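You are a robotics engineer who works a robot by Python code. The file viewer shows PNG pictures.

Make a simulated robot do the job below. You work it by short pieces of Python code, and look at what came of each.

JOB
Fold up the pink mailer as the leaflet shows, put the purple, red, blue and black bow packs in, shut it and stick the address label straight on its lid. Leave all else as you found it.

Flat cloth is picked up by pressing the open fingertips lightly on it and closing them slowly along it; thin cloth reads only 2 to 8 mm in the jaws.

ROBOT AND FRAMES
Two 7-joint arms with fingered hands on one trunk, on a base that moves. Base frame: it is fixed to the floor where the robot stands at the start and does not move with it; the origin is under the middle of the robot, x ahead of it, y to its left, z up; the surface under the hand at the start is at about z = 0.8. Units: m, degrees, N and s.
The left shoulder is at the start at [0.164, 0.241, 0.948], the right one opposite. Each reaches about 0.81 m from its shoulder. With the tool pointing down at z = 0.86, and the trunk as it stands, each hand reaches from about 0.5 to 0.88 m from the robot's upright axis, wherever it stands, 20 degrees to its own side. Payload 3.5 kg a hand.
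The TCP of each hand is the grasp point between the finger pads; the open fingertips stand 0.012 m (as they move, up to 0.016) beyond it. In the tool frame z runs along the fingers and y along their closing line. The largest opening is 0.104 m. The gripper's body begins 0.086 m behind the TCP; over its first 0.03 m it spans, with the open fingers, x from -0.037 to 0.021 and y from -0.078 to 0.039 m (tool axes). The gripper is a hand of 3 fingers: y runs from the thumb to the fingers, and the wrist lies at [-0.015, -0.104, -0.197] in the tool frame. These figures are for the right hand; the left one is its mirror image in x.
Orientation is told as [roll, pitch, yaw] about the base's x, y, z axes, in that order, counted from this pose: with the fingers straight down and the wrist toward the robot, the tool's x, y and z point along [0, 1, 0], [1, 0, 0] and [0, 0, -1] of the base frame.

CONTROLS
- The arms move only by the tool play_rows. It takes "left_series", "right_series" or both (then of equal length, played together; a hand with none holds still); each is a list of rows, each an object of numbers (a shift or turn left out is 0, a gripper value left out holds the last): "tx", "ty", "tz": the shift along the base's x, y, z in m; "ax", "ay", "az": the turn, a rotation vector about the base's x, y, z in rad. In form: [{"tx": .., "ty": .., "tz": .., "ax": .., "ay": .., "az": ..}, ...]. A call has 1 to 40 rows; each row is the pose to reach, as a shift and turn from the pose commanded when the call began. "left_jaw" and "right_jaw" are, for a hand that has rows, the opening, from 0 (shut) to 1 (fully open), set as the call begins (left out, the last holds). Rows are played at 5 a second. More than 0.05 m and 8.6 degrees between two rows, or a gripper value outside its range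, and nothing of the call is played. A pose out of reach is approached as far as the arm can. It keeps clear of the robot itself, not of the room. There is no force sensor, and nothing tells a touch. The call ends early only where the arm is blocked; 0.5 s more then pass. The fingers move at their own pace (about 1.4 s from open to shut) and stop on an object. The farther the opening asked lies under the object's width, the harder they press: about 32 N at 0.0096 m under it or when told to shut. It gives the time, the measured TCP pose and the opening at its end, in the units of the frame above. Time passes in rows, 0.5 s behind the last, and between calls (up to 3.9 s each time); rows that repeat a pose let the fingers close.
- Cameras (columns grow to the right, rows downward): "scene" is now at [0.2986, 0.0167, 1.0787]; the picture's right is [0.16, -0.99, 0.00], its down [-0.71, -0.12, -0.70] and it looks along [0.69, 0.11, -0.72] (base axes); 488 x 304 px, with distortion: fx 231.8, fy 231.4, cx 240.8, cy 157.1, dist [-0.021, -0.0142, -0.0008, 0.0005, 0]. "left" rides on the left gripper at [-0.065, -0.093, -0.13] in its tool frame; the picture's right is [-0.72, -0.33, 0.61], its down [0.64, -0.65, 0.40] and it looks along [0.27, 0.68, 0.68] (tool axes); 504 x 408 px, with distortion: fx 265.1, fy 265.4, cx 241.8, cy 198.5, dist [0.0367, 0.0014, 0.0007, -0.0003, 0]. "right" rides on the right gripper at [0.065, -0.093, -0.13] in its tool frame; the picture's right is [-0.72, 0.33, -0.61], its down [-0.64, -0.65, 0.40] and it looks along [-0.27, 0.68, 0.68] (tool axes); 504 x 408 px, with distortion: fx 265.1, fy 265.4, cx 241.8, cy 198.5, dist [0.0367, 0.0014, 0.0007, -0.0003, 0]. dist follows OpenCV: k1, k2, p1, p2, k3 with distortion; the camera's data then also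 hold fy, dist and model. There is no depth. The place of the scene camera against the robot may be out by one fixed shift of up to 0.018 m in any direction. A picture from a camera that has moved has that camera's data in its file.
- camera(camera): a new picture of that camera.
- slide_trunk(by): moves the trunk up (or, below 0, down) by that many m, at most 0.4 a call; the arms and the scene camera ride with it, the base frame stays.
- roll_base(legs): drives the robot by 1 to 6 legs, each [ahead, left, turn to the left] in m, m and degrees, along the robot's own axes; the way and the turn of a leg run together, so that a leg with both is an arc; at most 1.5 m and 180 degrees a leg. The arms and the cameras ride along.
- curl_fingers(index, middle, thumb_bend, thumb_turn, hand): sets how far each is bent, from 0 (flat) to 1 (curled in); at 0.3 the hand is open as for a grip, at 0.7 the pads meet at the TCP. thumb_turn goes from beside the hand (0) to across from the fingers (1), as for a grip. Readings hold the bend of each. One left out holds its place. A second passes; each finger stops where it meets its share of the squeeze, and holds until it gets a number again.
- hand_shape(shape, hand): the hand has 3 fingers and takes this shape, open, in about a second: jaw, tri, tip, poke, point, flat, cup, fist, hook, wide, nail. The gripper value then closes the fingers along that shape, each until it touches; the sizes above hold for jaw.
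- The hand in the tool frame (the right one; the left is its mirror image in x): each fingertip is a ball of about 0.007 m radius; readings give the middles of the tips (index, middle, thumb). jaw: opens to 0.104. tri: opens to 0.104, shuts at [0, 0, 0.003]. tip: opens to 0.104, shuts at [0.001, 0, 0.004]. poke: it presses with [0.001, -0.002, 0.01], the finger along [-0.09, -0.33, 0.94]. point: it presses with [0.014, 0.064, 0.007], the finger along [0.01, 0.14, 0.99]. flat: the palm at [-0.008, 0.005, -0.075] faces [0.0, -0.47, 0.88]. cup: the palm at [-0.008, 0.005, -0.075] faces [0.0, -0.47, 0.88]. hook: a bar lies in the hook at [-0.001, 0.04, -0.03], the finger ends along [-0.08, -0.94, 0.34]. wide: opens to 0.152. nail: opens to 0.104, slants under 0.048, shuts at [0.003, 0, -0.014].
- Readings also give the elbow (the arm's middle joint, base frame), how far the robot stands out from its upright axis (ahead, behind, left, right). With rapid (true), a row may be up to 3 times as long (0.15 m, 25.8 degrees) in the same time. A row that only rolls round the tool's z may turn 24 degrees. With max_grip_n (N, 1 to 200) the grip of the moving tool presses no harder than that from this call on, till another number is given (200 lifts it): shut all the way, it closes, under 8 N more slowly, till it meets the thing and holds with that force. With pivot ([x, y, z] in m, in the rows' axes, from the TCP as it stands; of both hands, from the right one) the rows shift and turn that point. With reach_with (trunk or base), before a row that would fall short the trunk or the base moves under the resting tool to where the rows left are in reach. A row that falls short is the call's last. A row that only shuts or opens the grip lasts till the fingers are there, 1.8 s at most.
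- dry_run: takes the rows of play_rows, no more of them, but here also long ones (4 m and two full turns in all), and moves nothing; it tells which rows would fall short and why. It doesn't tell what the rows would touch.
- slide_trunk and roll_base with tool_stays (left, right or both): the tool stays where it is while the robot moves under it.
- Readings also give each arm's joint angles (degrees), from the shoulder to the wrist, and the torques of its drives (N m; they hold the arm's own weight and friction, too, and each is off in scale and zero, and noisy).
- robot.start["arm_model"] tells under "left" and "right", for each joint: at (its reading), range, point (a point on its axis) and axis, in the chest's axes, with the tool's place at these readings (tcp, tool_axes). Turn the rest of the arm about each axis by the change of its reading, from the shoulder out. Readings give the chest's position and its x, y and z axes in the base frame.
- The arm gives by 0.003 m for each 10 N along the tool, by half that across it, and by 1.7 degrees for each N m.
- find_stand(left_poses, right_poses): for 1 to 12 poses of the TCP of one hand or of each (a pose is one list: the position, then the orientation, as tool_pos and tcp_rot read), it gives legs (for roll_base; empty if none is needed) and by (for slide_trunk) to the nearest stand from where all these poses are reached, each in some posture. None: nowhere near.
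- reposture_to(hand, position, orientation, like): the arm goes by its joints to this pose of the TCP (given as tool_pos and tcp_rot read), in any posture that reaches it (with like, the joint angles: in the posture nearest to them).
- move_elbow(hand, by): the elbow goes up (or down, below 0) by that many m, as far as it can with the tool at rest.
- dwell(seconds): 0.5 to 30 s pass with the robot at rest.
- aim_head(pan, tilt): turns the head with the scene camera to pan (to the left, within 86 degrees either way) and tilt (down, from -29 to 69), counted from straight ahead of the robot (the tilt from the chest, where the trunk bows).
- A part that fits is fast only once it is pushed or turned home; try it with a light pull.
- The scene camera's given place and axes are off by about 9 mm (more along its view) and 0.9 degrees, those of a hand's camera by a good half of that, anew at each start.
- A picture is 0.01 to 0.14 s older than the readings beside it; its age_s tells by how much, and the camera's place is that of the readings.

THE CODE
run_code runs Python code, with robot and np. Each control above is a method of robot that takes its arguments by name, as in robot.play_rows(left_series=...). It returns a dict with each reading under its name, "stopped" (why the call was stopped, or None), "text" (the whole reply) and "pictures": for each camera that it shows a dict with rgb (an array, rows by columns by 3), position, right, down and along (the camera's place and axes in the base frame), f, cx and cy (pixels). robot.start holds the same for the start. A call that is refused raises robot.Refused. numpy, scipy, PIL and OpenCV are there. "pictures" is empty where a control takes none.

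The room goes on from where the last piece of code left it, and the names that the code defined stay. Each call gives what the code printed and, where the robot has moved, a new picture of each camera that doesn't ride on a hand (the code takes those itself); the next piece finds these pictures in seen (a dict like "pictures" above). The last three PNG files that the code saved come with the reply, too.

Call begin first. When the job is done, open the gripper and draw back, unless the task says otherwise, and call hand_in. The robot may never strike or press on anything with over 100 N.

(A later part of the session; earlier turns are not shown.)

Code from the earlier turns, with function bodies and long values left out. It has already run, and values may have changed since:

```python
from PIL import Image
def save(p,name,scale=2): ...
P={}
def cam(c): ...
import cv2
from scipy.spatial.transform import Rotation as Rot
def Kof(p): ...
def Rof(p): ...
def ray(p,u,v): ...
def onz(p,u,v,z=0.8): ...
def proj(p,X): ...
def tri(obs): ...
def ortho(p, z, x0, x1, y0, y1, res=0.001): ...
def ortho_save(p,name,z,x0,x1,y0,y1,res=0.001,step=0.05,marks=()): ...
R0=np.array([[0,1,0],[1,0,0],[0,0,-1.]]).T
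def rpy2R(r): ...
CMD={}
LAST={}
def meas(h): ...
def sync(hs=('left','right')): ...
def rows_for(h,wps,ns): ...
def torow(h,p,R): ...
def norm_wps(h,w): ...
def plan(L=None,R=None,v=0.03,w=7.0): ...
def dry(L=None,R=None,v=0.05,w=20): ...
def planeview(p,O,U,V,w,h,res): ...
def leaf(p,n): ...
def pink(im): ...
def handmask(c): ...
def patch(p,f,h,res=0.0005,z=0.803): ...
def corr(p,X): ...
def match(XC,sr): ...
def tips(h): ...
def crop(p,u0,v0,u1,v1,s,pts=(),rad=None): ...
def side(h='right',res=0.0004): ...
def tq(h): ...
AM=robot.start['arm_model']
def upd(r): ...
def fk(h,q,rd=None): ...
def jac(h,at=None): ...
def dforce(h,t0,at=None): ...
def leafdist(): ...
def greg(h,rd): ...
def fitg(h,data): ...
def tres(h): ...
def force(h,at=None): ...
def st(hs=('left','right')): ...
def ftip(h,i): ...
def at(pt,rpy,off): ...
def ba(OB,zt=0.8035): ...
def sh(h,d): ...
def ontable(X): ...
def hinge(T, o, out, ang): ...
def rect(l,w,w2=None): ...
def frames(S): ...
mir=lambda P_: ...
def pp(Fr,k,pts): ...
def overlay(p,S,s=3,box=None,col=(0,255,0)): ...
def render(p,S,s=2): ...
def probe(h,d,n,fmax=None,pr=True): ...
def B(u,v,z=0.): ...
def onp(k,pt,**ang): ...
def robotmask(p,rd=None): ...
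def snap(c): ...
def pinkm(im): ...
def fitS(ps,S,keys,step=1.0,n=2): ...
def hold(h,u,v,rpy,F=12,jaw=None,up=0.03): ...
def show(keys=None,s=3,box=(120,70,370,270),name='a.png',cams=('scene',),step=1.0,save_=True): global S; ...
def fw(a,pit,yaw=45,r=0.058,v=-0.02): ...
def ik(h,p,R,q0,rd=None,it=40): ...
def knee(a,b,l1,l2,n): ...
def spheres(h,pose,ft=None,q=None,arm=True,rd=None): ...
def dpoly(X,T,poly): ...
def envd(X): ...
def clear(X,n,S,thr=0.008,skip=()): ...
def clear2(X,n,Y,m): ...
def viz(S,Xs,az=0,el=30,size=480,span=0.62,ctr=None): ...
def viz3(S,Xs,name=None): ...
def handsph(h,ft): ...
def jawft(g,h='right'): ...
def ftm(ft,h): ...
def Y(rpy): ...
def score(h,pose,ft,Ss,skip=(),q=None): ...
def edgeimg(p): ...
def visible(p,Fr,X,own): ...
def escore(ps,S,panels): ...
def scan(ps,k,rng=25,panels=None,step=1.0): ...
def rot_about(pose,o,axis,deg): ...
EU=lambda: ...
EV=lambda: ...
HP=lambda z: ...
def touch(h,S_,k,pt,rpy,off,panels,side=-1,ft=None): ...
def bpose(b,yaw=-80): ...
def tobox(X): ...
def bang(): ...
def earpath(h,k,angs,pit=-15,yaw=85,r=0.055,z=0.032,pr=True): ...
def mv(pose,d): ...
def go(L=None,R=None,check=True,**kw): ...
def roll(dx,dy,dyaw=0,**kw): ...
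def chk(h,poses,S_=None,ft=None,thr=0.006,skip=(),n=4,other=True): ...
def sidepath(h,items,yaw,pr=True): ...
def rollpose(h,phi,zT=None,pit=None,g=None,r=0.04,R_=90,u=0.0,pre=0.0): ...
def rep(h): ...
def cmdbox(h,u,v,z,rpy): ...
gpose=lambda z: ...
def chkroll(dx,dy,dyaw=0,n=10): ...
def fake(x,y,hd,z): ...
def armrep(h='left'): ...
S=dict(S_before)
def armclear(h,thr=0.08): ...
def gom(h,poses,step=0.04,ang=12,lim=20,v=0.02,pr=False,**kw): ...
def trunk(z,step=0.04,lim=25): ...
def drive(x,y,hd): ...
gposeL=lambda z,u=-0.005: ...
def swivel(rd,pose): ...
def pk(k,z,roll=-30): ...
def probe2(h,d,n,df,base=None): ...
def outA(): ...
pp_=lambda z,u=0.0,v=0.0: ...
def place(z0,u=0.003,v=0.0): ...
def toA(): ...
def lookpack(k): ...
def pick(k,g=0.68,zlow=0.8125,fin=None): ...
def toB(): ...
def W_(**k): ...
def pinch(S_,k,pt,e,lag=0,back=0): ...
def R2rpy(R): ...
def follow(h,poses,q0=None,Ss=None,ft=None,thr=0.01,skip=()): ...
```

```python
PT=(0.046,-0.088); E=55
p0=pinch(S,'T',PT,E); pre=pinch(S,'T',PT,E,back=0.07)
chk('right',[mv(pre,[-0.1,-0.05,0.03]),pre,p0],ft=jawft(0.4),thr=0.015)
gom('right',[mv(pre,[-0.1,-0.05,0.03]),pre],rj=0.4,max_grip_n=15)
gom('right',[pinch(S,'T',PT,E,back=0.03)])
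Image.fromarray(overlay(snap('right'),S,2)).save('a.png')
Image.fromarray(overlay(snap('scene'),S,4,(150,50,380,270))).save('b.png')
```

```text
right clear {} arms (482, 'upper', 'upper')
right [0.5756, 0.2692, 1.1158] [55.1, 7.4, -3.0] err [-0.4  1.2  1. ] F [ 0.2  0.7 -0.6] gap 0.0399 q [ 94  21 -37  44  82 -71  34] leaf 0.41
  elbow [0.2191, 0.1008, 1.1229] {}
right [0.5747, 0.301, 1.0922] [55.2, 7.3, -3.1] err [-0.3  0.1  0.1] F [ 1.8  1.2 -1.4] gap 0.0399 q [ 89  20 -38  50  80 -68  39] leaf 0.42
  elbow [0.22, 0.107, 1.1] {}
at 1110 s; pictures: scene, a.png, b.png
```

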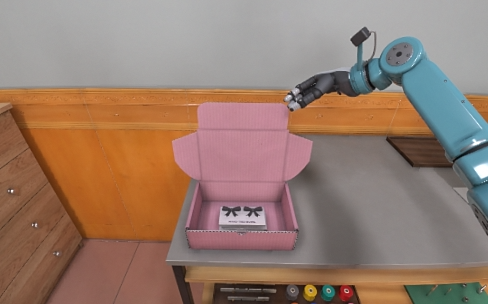

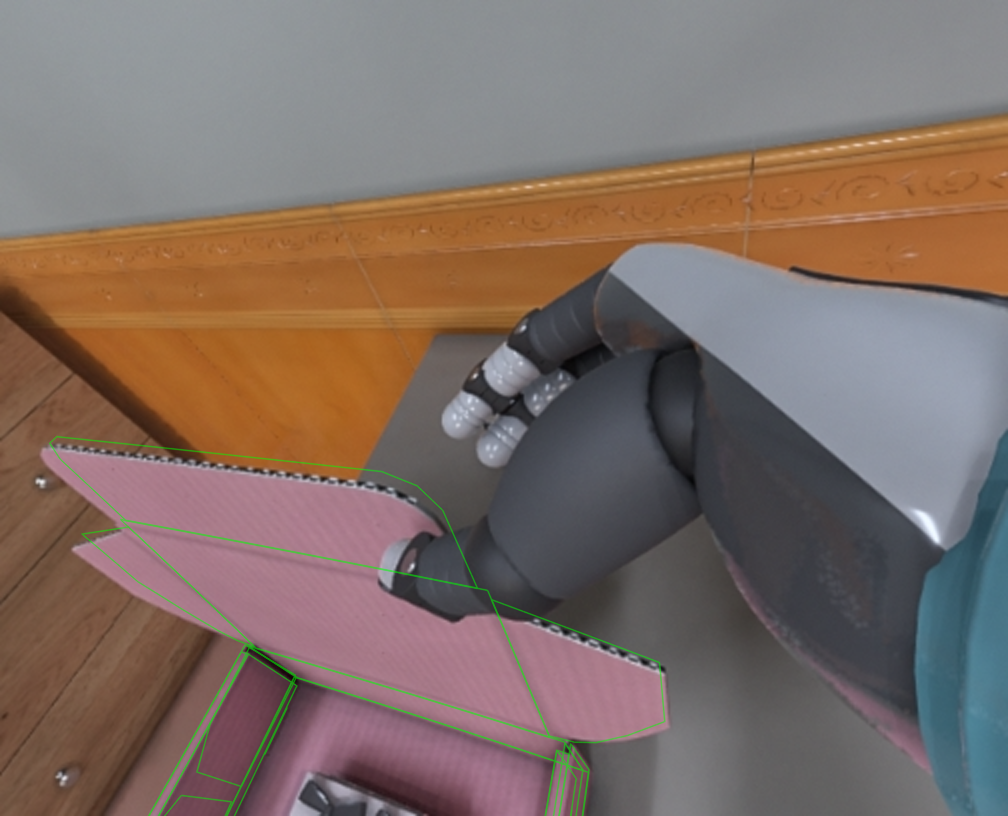

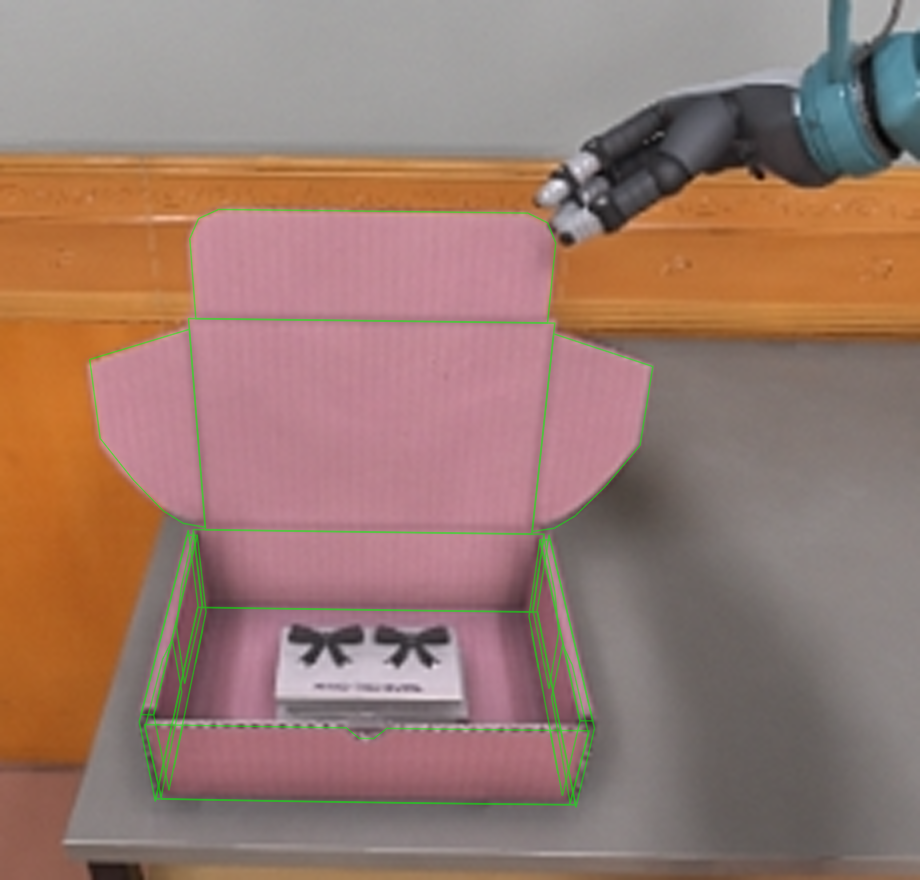

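```python
S['lid']=-5.3
go(R=pinch(S,'T',PT,E),v=0.012)
go(R=(None,None),rj=0.0,max_grip_n=15,hold=4,check=False)
ims=[overlay(snap('scene'),S,3,(150,50,380,270))]
def Tpath(ts): 
    return [W_(T=t,lid=float(np.interp(t,[0,25,50,103],[-5.3,6,8,6]))) for t in ts]
for ts in([6,12,18,25],[32,38,44,50]):
    Ss=Tpath(ts)
    go(R=[pinch(s,'T',PT,E) for s in Ss],v=0.01,w=4)
    ims.append(overlay(snap('scene'),Ss[-1],3,(150,50,380,270))); print(armclear('right'))
Image.fromarray(np.hstack(ims)).save('b.png')
Image.fromarray(overlay(snap('right'),Ss[-1],2)).save('a.png')
```

```text
right [0.5716, 0.3249, 1.0768] [55.0, 6.1, -3.1] err [ 0.9 -0.9  1.4] F [ 1.5  1.4 -1.1] gap 0.0399 q [ 86  21 -41  57  79 -63  43] leaf 0.44
right [0.5715, 0.3253, 1.077] [55.1, 6.0, -3.2] err [ 0.8 -0.5  1.6] F [ 0.9  1.2 -0.6] gap 0.0003 q [ 86  21 -41  57  79 -63  43] leaf 0.44
right [0.5113, 0.3288, 1.0719] [55.2, -29.9, -3.7] err [-0.5 -0.4  2.2] F [0.8 0.3 1. ] gap 0.0003 q [ 61  34 -36  96  61 -34  42] leaf 0.42
{}
right [0.4895, 0.3297, 1.0589] [55.7, -57.0, -4.0] err [-1.  -0.7  4.9] F [-5.4 -2.7  8.4] gap 0.0003 q [ 56  42 -48  99  65   3  22] leaf 0.41
{}
at 1118 s; pictures: scene, a.png
```

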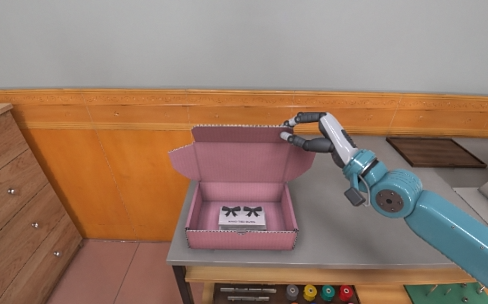

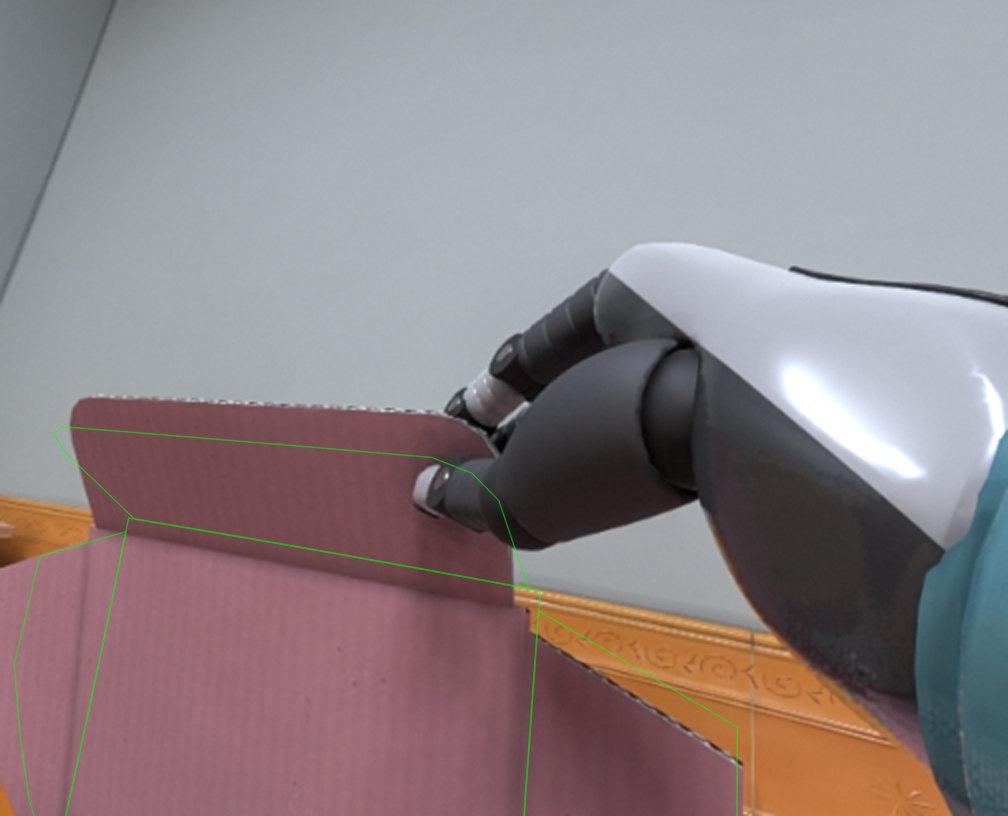

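```python
print(LAST['right_fingertips'])
pr=snap('right'); ps=snap('scene')
S1=W_(T=28,lid=15)
Image.fromarray(np.hstack([overlay(pr,S1,2),cv2.resize(overlay(ps,S1,4,(150,70,380,270)),(938,816))])).save('a.png')
```

```text
[[0.0061, 0.0125, 0.0053], [-0.0108, 0.0068, 0.0036], [0.0025, -0.0029, 0.0022]]
at 1118 s; pictures: a.png
```

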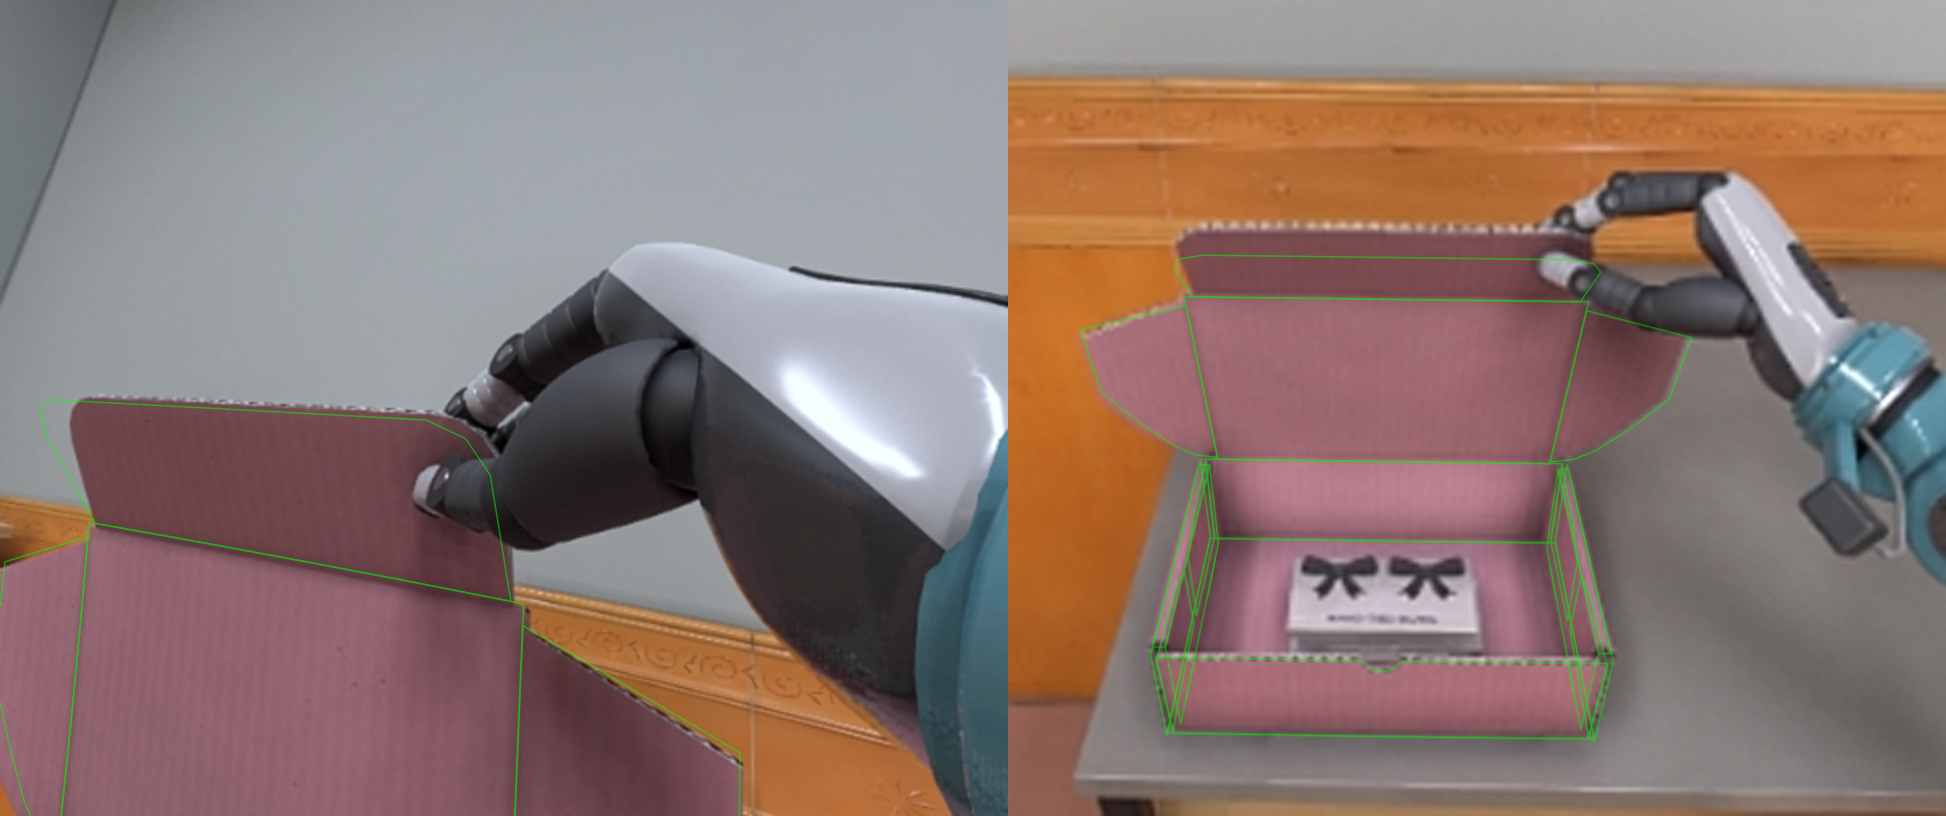

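```python
S1=fitS([pr,ps],W_(T=14,lid=15.5),['T','lid','x','yaw'])
print(S1)
def inpanel(S_,k,X):
    M=frames(S_)[k]; return (np.array(X)-M[:3,3])@M[:3,:3]
print(np.round(inpanel(S1,'T',tips('right')),4))
print(force('right'), tres('right'), LAST['right_joint angles'])
Image.fromarray(np.hstack([overlay(pr,S1,2),cv2.resize(overlay(ps,S1,4,(150,70,380,270)),(938,816))])).save('a.png')
```

```text
{'x': 0.4745, 'y': 0.4212, 'yaw': -2.5, 'F': 87.0, 'FL': 90.0, 'FR': 90.0, 'B': 89.0, 'lid': 15.5, 'DL': 0.0, 'BL': 90.0, 'BR': 90.0, 'R': 90.0, 'R1': 90.0, 'R2': 90.0, 'L': 90.0, 'L1': 90.0, 'L2': 90.0, 'T': 17.1}
[[ 0.0485 -0.0831 -0.0088]
 [ 0.0345 -0.0942 -0.0089]
 [ 0.0409 -0.0875  0.0047]]
[-5.423  -2.6601  8.4321] [-4.0198  0.2927 -3.9574 -2.9599 -0.2868 -1.973  -0.357 ] [56.3, 41.6, -48.4, 99.1, 64.7, 3.1, 22.4]
at 1118 s; pictures: a.png
```

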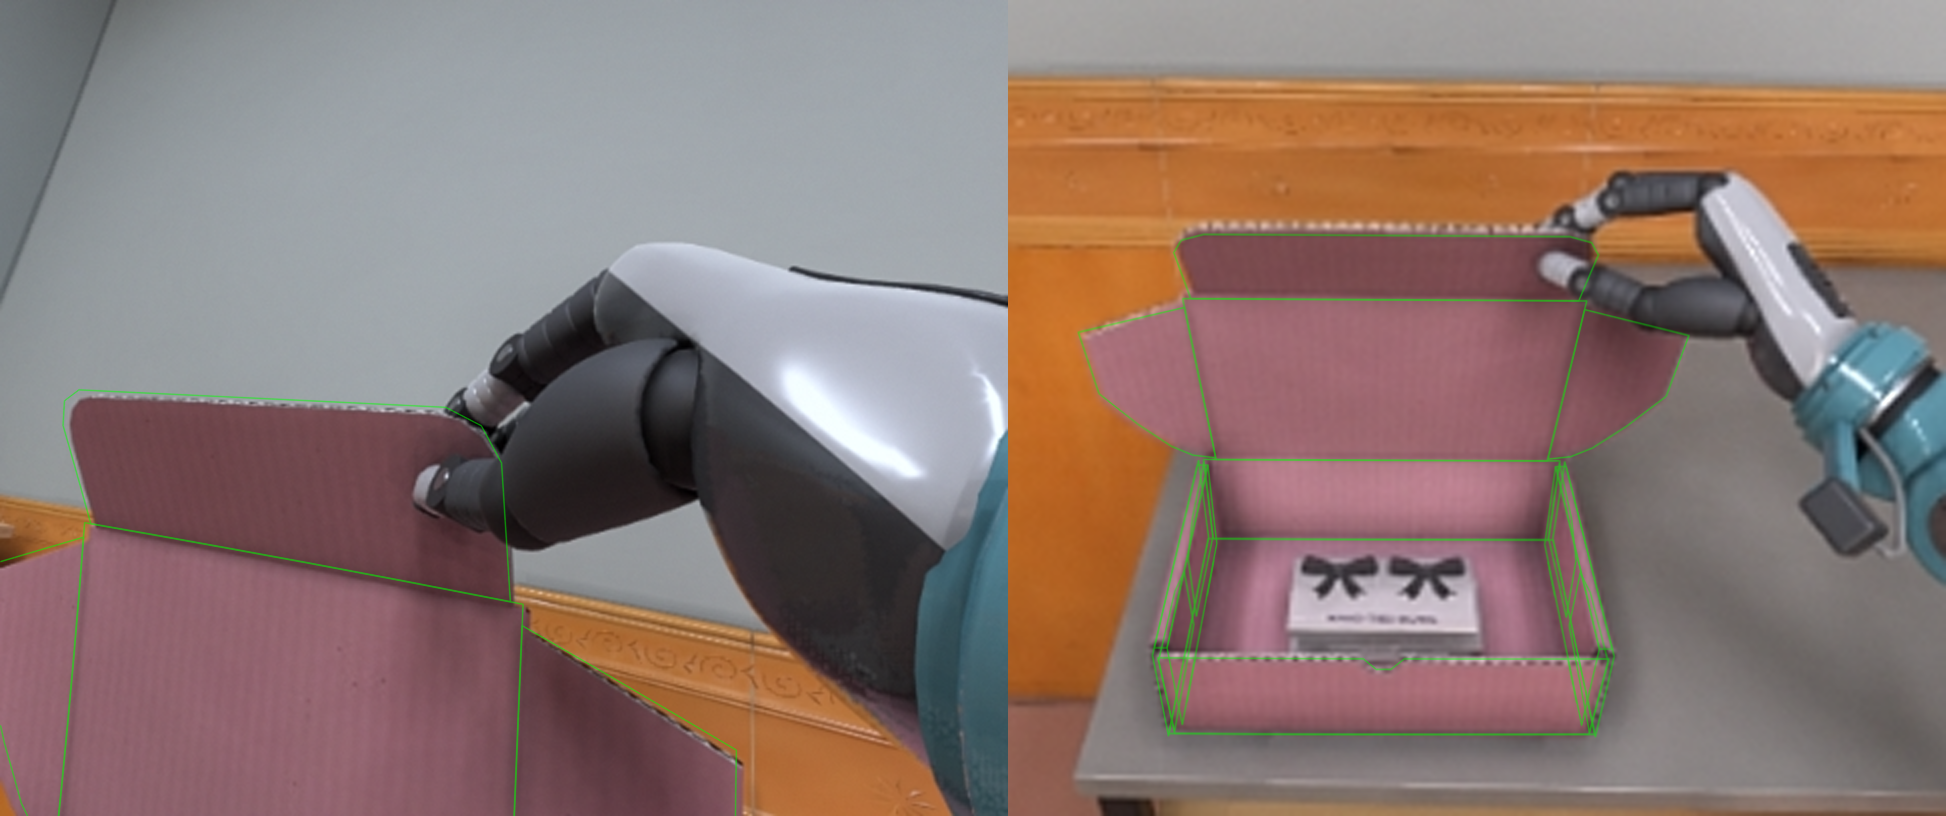

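```python
go(R=(None,None),rj=0.0,max_grip_n=32,hold=3,check=False)
def est(S0,keys=('T','lid'),cams=('right','scene')):
    global pr,ps
    pr=snap(cams[0]); ps=snap(cams[1])
    return fitS([pr,ps],S0,list(keys),step=0.7)
def two(S_,name='a.png',box=(150,70,380,270)):
    Image.fromarray(np.hstack([overlay(pr,S_,2),cv2.resize(overlay(ps,S_,4,box),(938,816))])).save(name)
S1=est(S1); print(S1['T'],S1['lid'],np.round(inpanel(S1,'T',tips('right')),4).tolist())
hg=frames(S1)['lid'][:3,3]; d=hg-tips('right').mean(0); d-=EV()*(d@EV()); d/=np.linalg.norm(d); print(d)
for i in range(3):
    go(R=sh('right',d*0.002),check=False)
    S1=est(S1); print(S1['T'],S1['lid'],np.round(inpanel(S1,'T',tips('right')),4).tolist())
    if np.linalg.norm(force('right'))>15: break
two(S1)
```

```text
right [0.4895, 0.3301, 1.0587] [55.6, -57.2, -4.0] err [-1.  -0.3  4.7] F [-6.4 -1.7  8.4] gap 0.0003 q [ 57  42 -49  99  65   3  23] leaf 0.41
17.8 15.4 [[0.0478, -0.0831, -0.008], [0.035, -0.0941, -0.0076], [0.0408, -0.0881, 0.0033]]
[ 0.2853 -0.0165 -0.9583]
right [0.4895, 0.3301, 1.0585] [55.8, -57.7, -4.0] err [-1.5 -0.3  6.4] F [-5.3 -1.2  9.7] gap 0.0003 q [ 57  42 -50  99  64   5  23] leaf 0.41
19.5 14.6 [[0.0483, -0.0831, -0.0066], [0.0355, -0.094, -0.0061], [0.0414, -0.0881, 0.0048]]
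right [0.4884, 0.33, 1.0603] [55.9, -57.8, -3.9] err [-3.2 -0.4 10.1] F [-6.2 -1.1 11.2] gap 0.0003 q [ 58  42 -51  99  64   5  23] leaf 0.41
18.6 14.7 [[0.0505, -0.0833, -0.0062], [0.0371, -0.093, -0.0067], [0.0433, -0.0883, 0.0051]]
right [0.4902, 0.331, 1.0568] [56.1, -57.9, -4.2] err [-2.   0.7  8.5] F [-7.  -2.  11.4] gap 0.0003 q [ 58  42 -52  98  64   6  24] leaf 0.41
27.4 12.9 [[0.0483, -0.0813, -0.0069], [0.0344, -0.092, -0.006], [0.0419, -0.0872, 0.005]]
at 1121 s; pictures: scene, a.png
```

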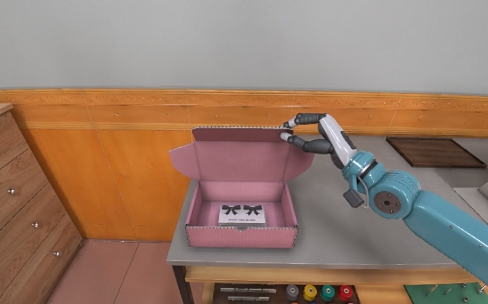

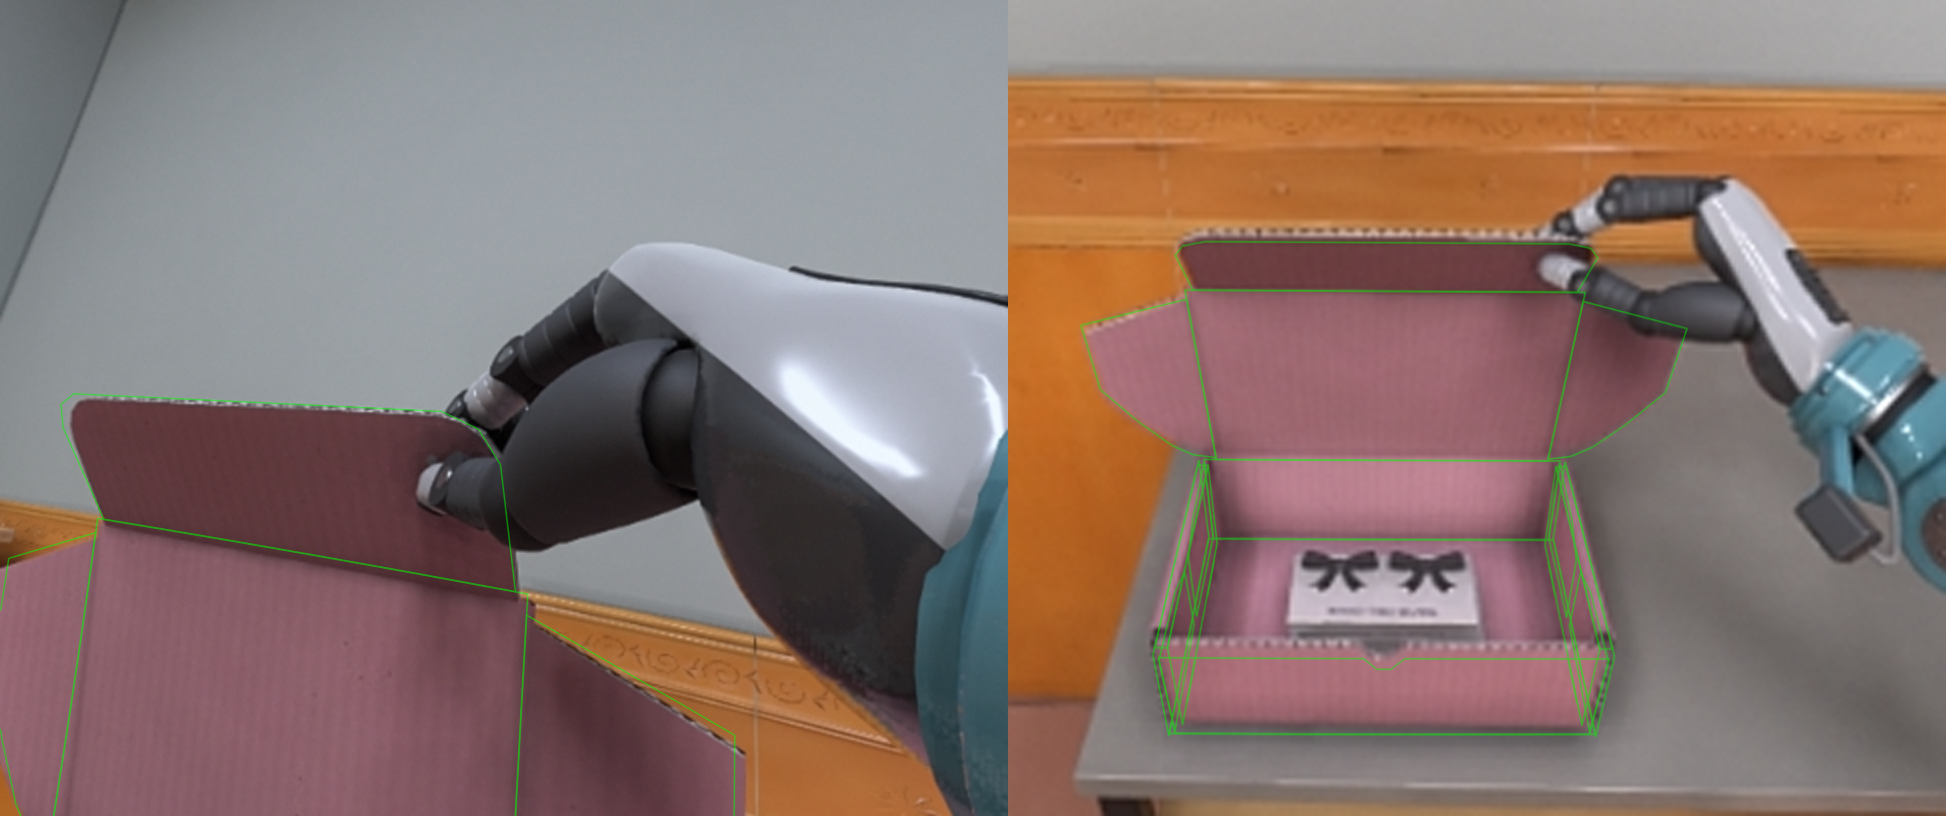

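```python
hg=frames(S)['lid'][:3,3]
c=CMD['right']
go(R=[rot_about(c,hg,EV(),a) for a in (3,6,9,12)],v=0.008,w=3,check=False)
S1=est(W_(T=32,lid=0,x=0.4745,yaw=-2.5)); print(S1['T'],S1['lid'],np.round(inpanel(S1,'T',tips('right')),4).tolist())
two(S1)
```

```text
right [0.5285, 0.3278, 1.0649] [56.0, -45.7, -4.0] err [-0.8 -0.4  8.6] F [-4.9 -1.5  9. ] gap 0.0003 q [ 69  41 -57  90  72  -3  30] leaf 0.41
35.8 0.3 [[0.0476, -0.0827, -0.0084], [0.034, -0.0935, -0.0084], [0.0416, -0.0889, 0.0025]]
at 1123 s; pictures: scene, a.png
```

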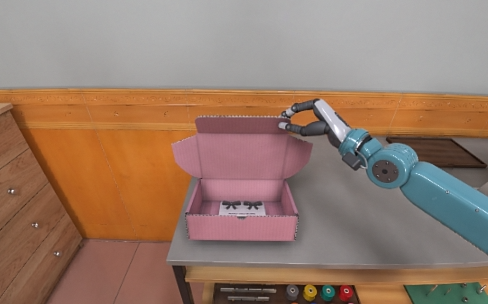

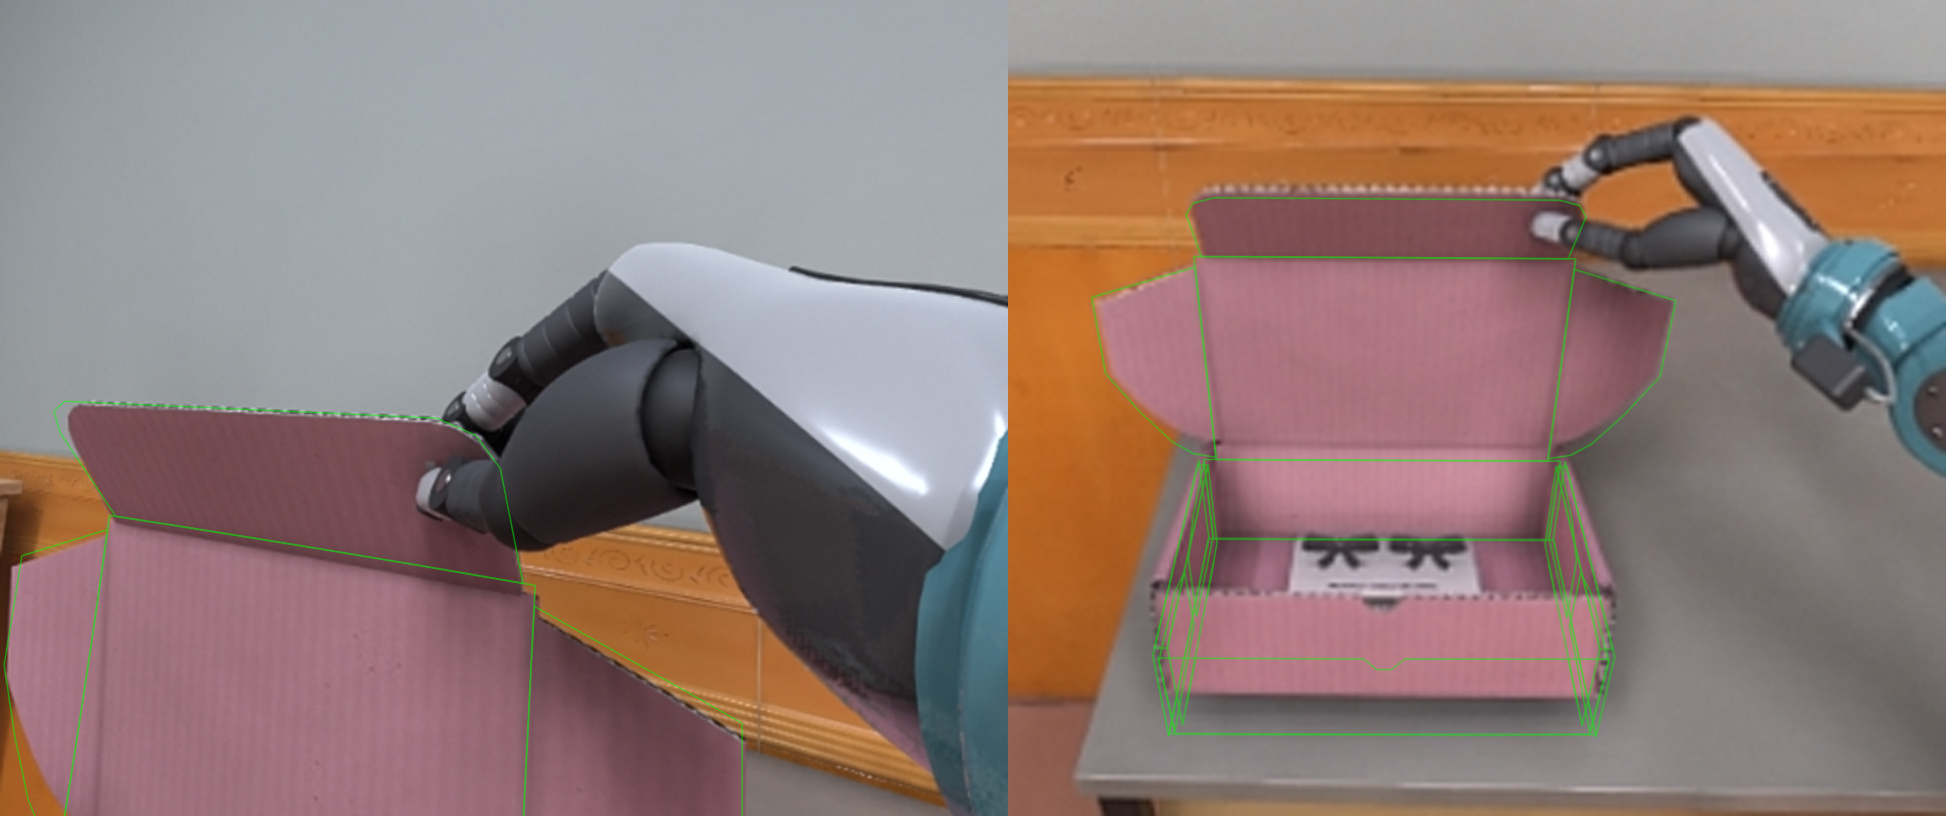

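```python
c=CMD['right']
wp=[mv(rot_about(c,hg,EV(),-a),-d*0.006*a/14) for a in (3,6,9,12,14)]
go(R=wp,v=0.006,w=3,check=False)
S1=est(W_(T=22,lid=16,x=0.4745,yaw=-2.5),keys=('T','lid','x','y','yaw')); print(S1,np.round(inpanel(S1,'T',tips('right')),4).tolist())
two(S1)
```

```text
right [0.4844, 0.3312, 1.0577] [55.3, -58.9, -3.5] err [-0.1  0.4  5.8] F [-4.3 -2.5  4.5] gap 0.0003 q [ 56  43 -50  99  62   6  24] leaf 0.41
{'x': 0.4772, 'y': 0.4168, 'yaw': -0.5, 'F': 87.0, 'FL': 90.0, 'FR': 90.0, 'B': 89.0, 'lid': 14.8, 'DL': 0.0, 'BL': 90.0, 'BR': 90.0, 'R': 90.0, 'R1': 90.0, 'R2': 90.0, 'L': 90.0, 'L1': 90.0, 'L2': 90.0, 'T': 29.2} [[0.0543, -0.0786, -0.0039], [0.0402, -0.0885, -0.0048], [0.0466, -0.0835, 0.0067]]
at 1126 s; pictures: scene, a.png
```

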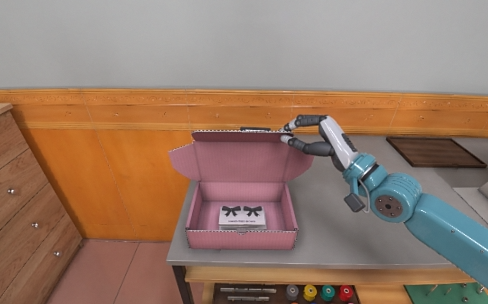

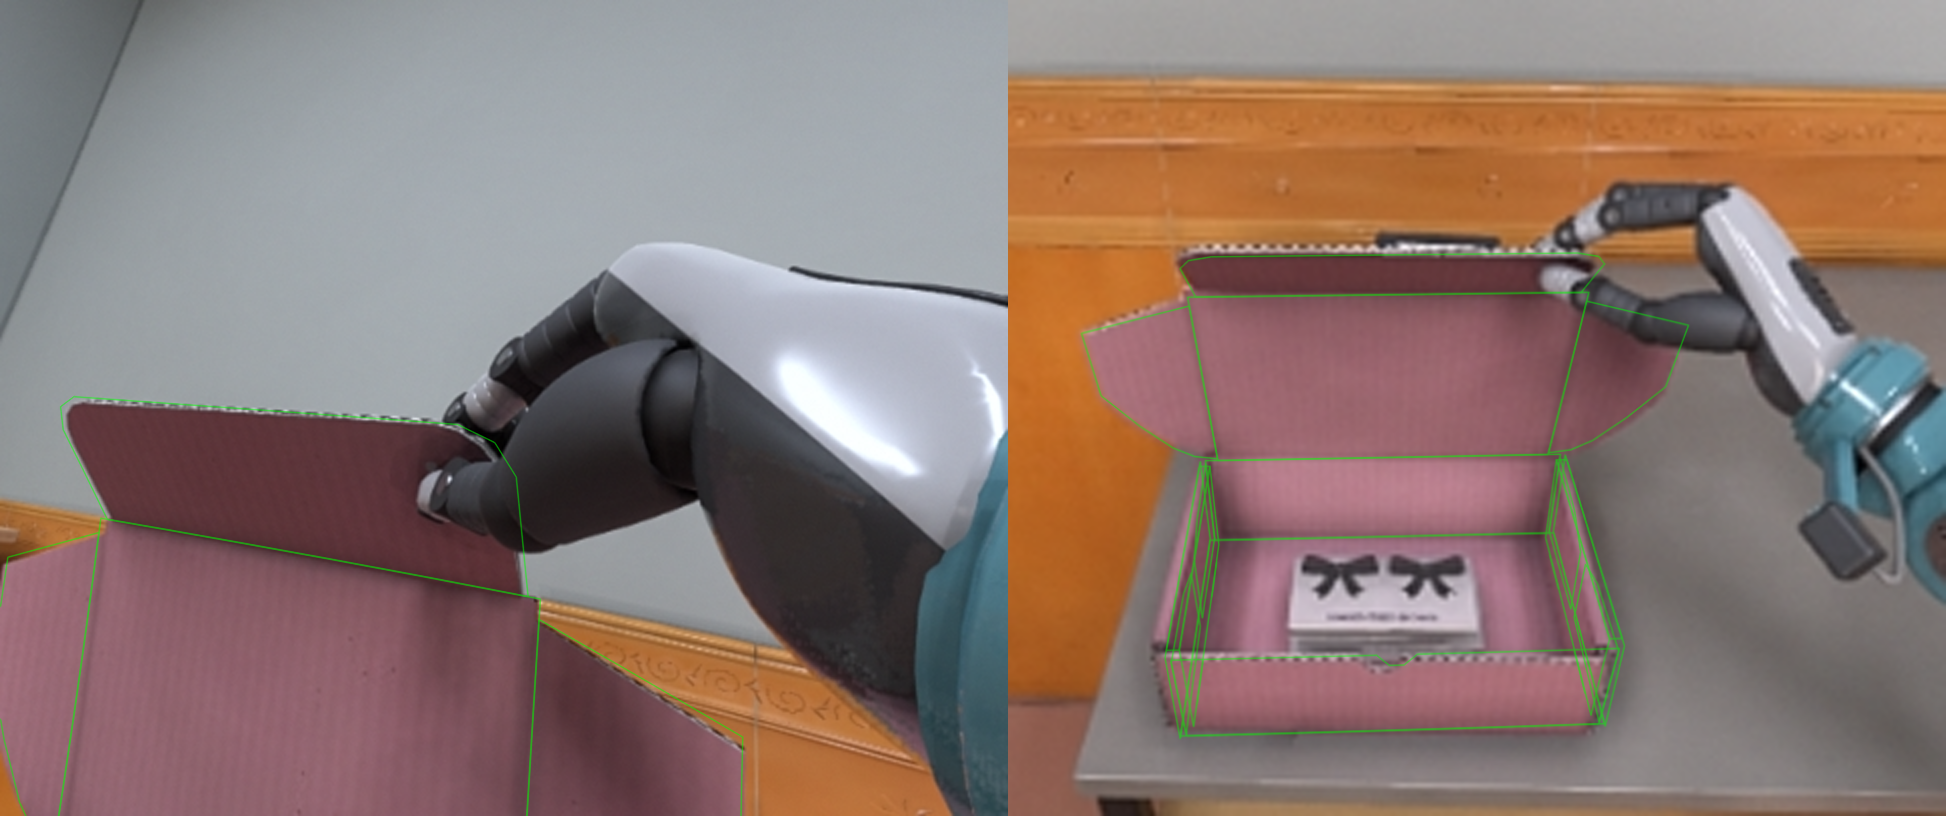

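```python
S.update(T=31,lid=15.,x=0.4742,y=0.4212,yaw=-2.9)
hold=at(B(-0.05,0.121,0.0735+0.010),Y([-15,0,-15]),[0,0,0.004])
wp=[mv(hold,[-0.08,0.10,0.12]),mv(hold,[0,0,0.04]),mv(hold,[0,0,0.008])]
chk('left',wp,ft=jawft(0,'left'),thr=0.02)
gom('left',wp,lj=0.0,lim=12)
Image.fromarray(overlay(snap('left'),S,2)).save('a.png')
probe2('left',[0,0,-0.0015],10,3.5)
st()
```

```text
left clear {'midtip/FL': 12, 'midtip/L': 8, 'thtip/L': 11, 'midtip/L1': 8, 'thtip/L1': 11, 'midtip/L2': 11, 'idxtip/FL': 16, 'thtip/FL': 14, 'idxtip/L': 15, 'idxtip/L1': 12, 'idxtip/L2': 12, 'thtip/L2': 12} arms (199, 'idx', 'idxtip')
left [0.4309, 0.5447, 0.897] [-15.2, -0.2, -17.9] err [ 0.2 -0.9 -0.4] F [-0.1  1.7  2.7] gap 0.0002 q [-55 144  47 105  68 -26  75] 
  elbow [0.2111, 0.8367, 1.2205] {}
left probe 10 steps df 3.4 tips [[0.4233, 0.5453, 0.8849], [0.4345, 0.5523, 0.8818]]
left [0.4306, 0.5464, 0.8845] [-15.2, -0.2, -17.9] err [-0.1  0.8  2.1] F [-0.2  2.6  6.1] gap 0.0002 q [-57 144  47 105  65 -26  77] 
right [0.4824, 0.3305, 1.0554] [55.6, -58.9, -3.7] err [-2.1 -0.3  3.5] F [-5.2 -3.   2.6] gap 0.0003 q [ 56  42 -50 100  61   6  25] leaf 0.41
at 1143 s; pictures: scene, a.png
```

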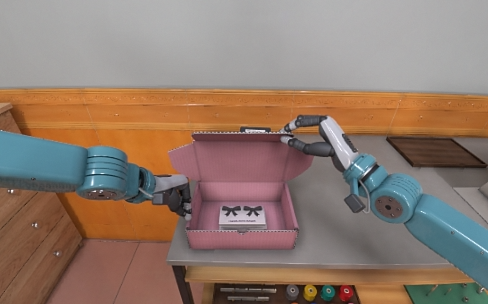

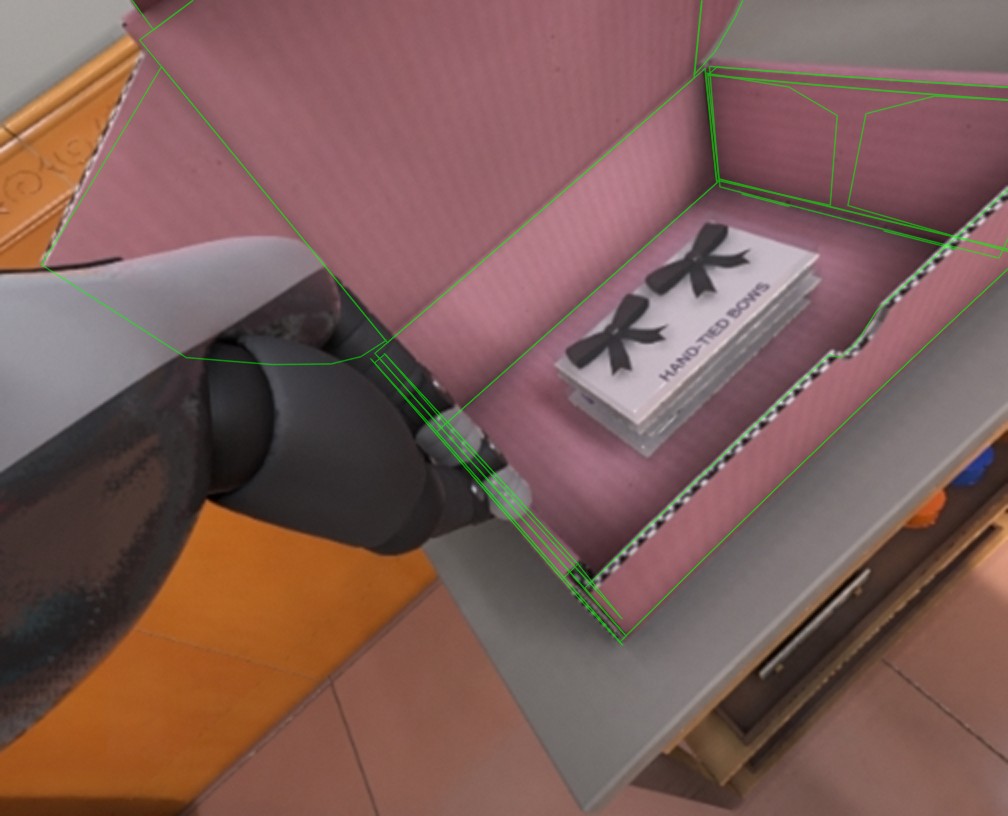

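```python
PT=(0.043,-0.088)
def TP(t,l,lead): return pinch(W_(T=t,lid=l),'T',PT,E,lag=-lead)
print(CMD['right'][0],R2rpy(CMD['right'][1]),TP(35,15,10)[0],R2rpy(TP(35,15,10)[1]))
for seg in([(40,14,9),(46,13,8),(52,12,7),(58,11,6)],[(64,10,5),(70,9,4),(76,8,3),(82,7,2)]):
    go(R=[TP(*x) for x in seg],v=0.006,w=3)
    S1=est(W_(T=seg[-1][0]-5,lid=seg[-1][1])); print(S1['T'],S1['lid'],np.round(inpanel(S1,'T',tips('right')),4).tolist(),armclear('right'),LAST['right_elbow'])
two(S1)
```

```text
[0.4845 0.3308 1.0519] [ 55.  -59.   -3.3] [0.4797 0.3312 1.0537] [ 55.  -59.   -2.9]
right [0.4807, 0.3318, 1.0472] [56.4, -74.0, -4.5] err [-2.   0.8  3.6] F [-3.4 -2.6  3.2] gap 0.0003 q [ 59  42 -60  92  50  27  26] leaf 0.40
51.4 13.1 [[0.048, -0.0815, -0.0095], [0.0338, -0.0914, -0.0104], [0.0404, -0.0865, 0.0012]] {} [0.1118, 0.0172, 0.9863]
right [0.4889, 0.3306, 1.0323] [70.8, -89.9, -18.6] err [-1.3 -0.   2.2] F [-1.9 -0.4  3.9] gap 0.0003 q [ 61  36 -64  76  38  48  27] leaf 0.40
79.7 7.0 [[0.0498, -0.0822, -0.008], [0.0357, -0.0916, -0.0073], [0.0434, -0.0873, 0.0034]] {'cam/F': 58, 'cam/FR': 60, 'cam/R': 58, 'cam/R1': 61, 'cam/R2': 65, 'wrist/table': 80} [0.135, 0.0402, 0.9787]
at 1147 s; pictures: scene, a.png
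```

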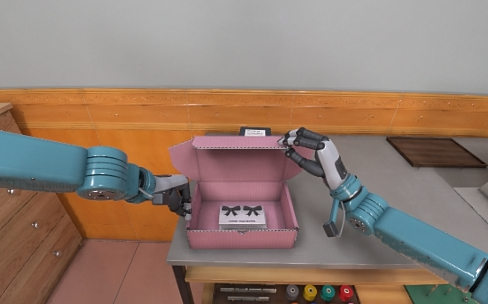

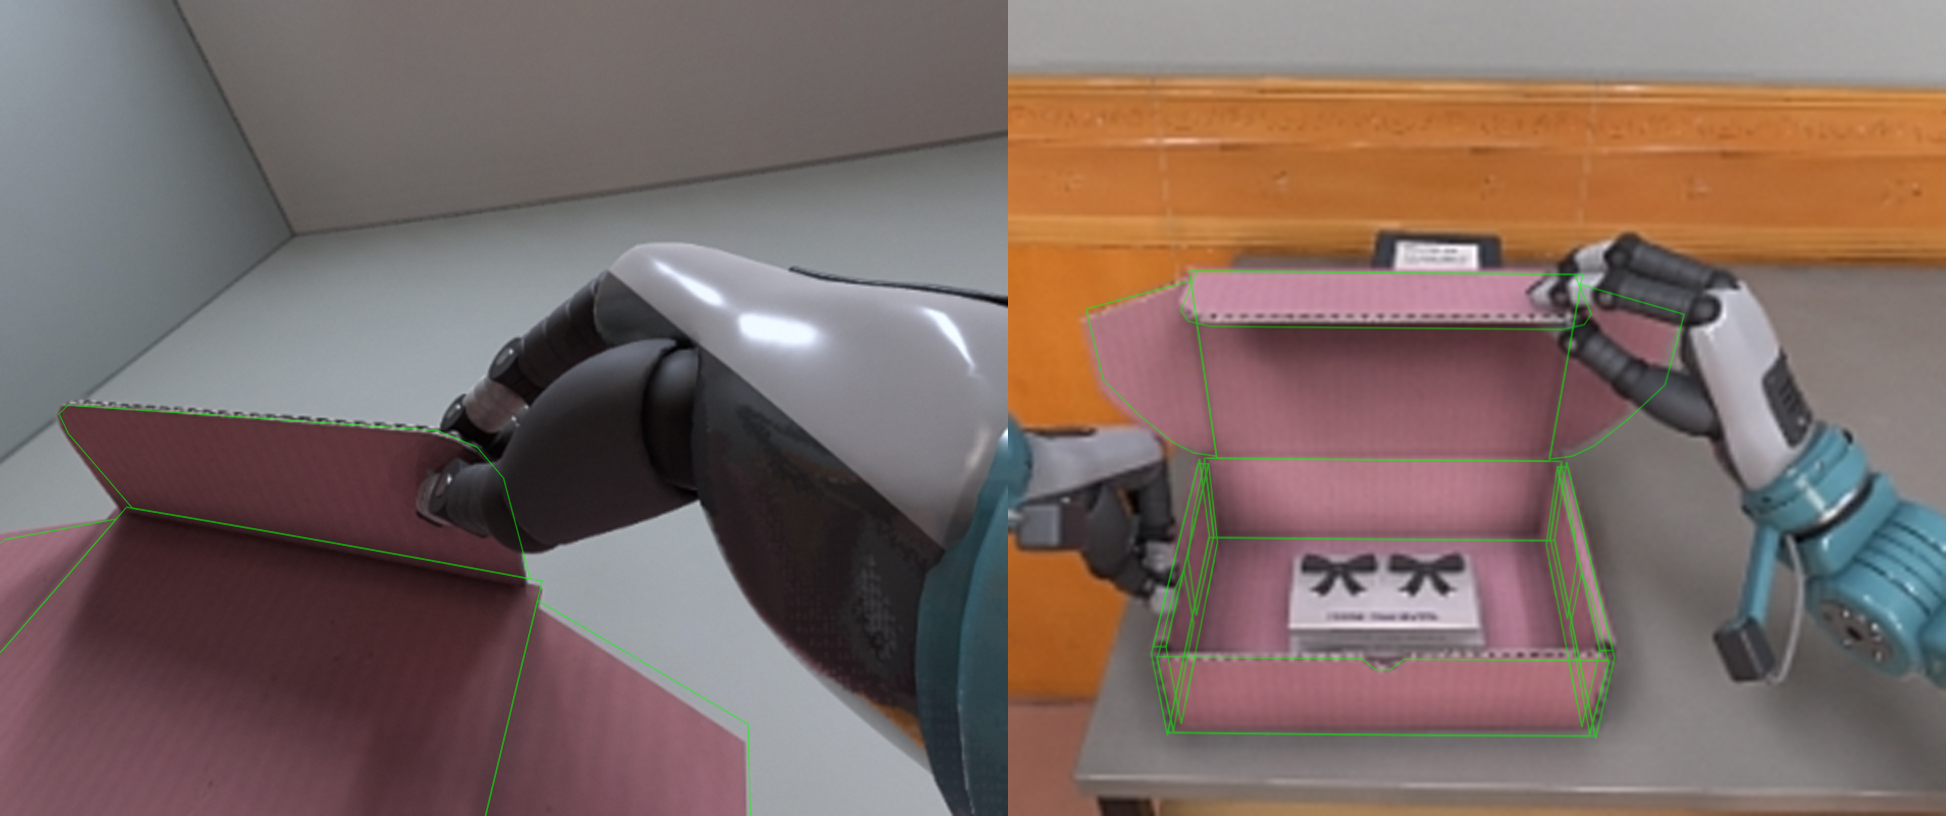

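```python
seg=[(88,5,0),(94,3,-2),(99,1,-4),(104,0,-6)]
chk('right',[TP(*x) for x in seg],S_=W_(T=104,lid=0),thr=0.05,skip=('T','lid'))
go(R=[TP(*x) for x in seg],v=0.006,w=3)
S1=est(W_(T=100,lid=0)); print(S1['T'],S1['lid'],np.round(inpanel(S1,'T',tips('right')),4).tolist(),armclear('right'),LAST['right_elbow'])
two(S1,'b.png')
seg=[(96,0,-3),(88,0,0),(80,-1,0),(72,-2,0),(66,-3,0)]
go(R=[TP(*x) for x in seg],v=0.006,w=3)
go(R=(None,None),rj=0.45,hold=3,check=False)
go(R=pinch(W_(T=66,lid=-3),'T',PT,E,back=0.06),v=0.012)
S1=est(W_(T=64,lid=-3)); print(S1['T'],S1['lid'])
two(S1)
```

```text
right clear {'midtip/DR': 31, 'cam/F': 27, 'cam/R': 25, 'cam/FR': 29, 'cam/R1': 27, 'cam/R2': 32, 'thtip/DR': 38, 'idxtip/DR': 48, 'mid/DR': 49} arms (205, 'idxtip', 'idx')
right [0.509, 0.3302, 1.022] [-128.3, -82.8, -179.5] err [-1.   0.6  2.3] F [-1.9 -0.4  3.7] gap 0.0003 q [ 64  28 -66  59  33  61  29] leaf 0.40
99.3 0.1 [[0.0488, -0.0834, -0.0053], [0.034, -0.091, -0.0051], [0.0409, -0.0874, 0.0062]] {'cam/F': 27, 'cam/FR': 29, 'cam/R': 25, 'flange/R': 79, 'cam/R1': 27, 'flange/R1': 79, 'cam/R2': 32, 'flange/DR': 60, 'fore/table': 70, 'cam/table': 79, 'wrist/table': 56} [0.1588, 0.077, 0.9746]
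right [0.5218, 0.3308, 1.0514] [55.5, -62.1, -3.4] err [-0.3  1.8  1.6] F [-3.4 -1.3 -1. ] gap 0.0003 q [ 66  40 -62  87  52  17  37] leaf 0.40
right [0.5219, 0.3308, 1.0513] [55.5, -62.3, -3.4] err [-0.2  1.8  1.5] F [-1.8 -1.  -0.4] gap 0.0467 q [ 66  40 -62  86  52  17  37] leaf 0.40
right [0.489, 0.2813, 1.0677] [55.5, -62.3, -3.4] err [-0.3 -0.2  1.7] F [-2.8 -2.6 -0.7] gap 0.0467 q [ 65  51 -61  95  52  18  41] leaf 0.39
63.7 0.9
at 1155 s; pictures: scene, b.png, a.png
```

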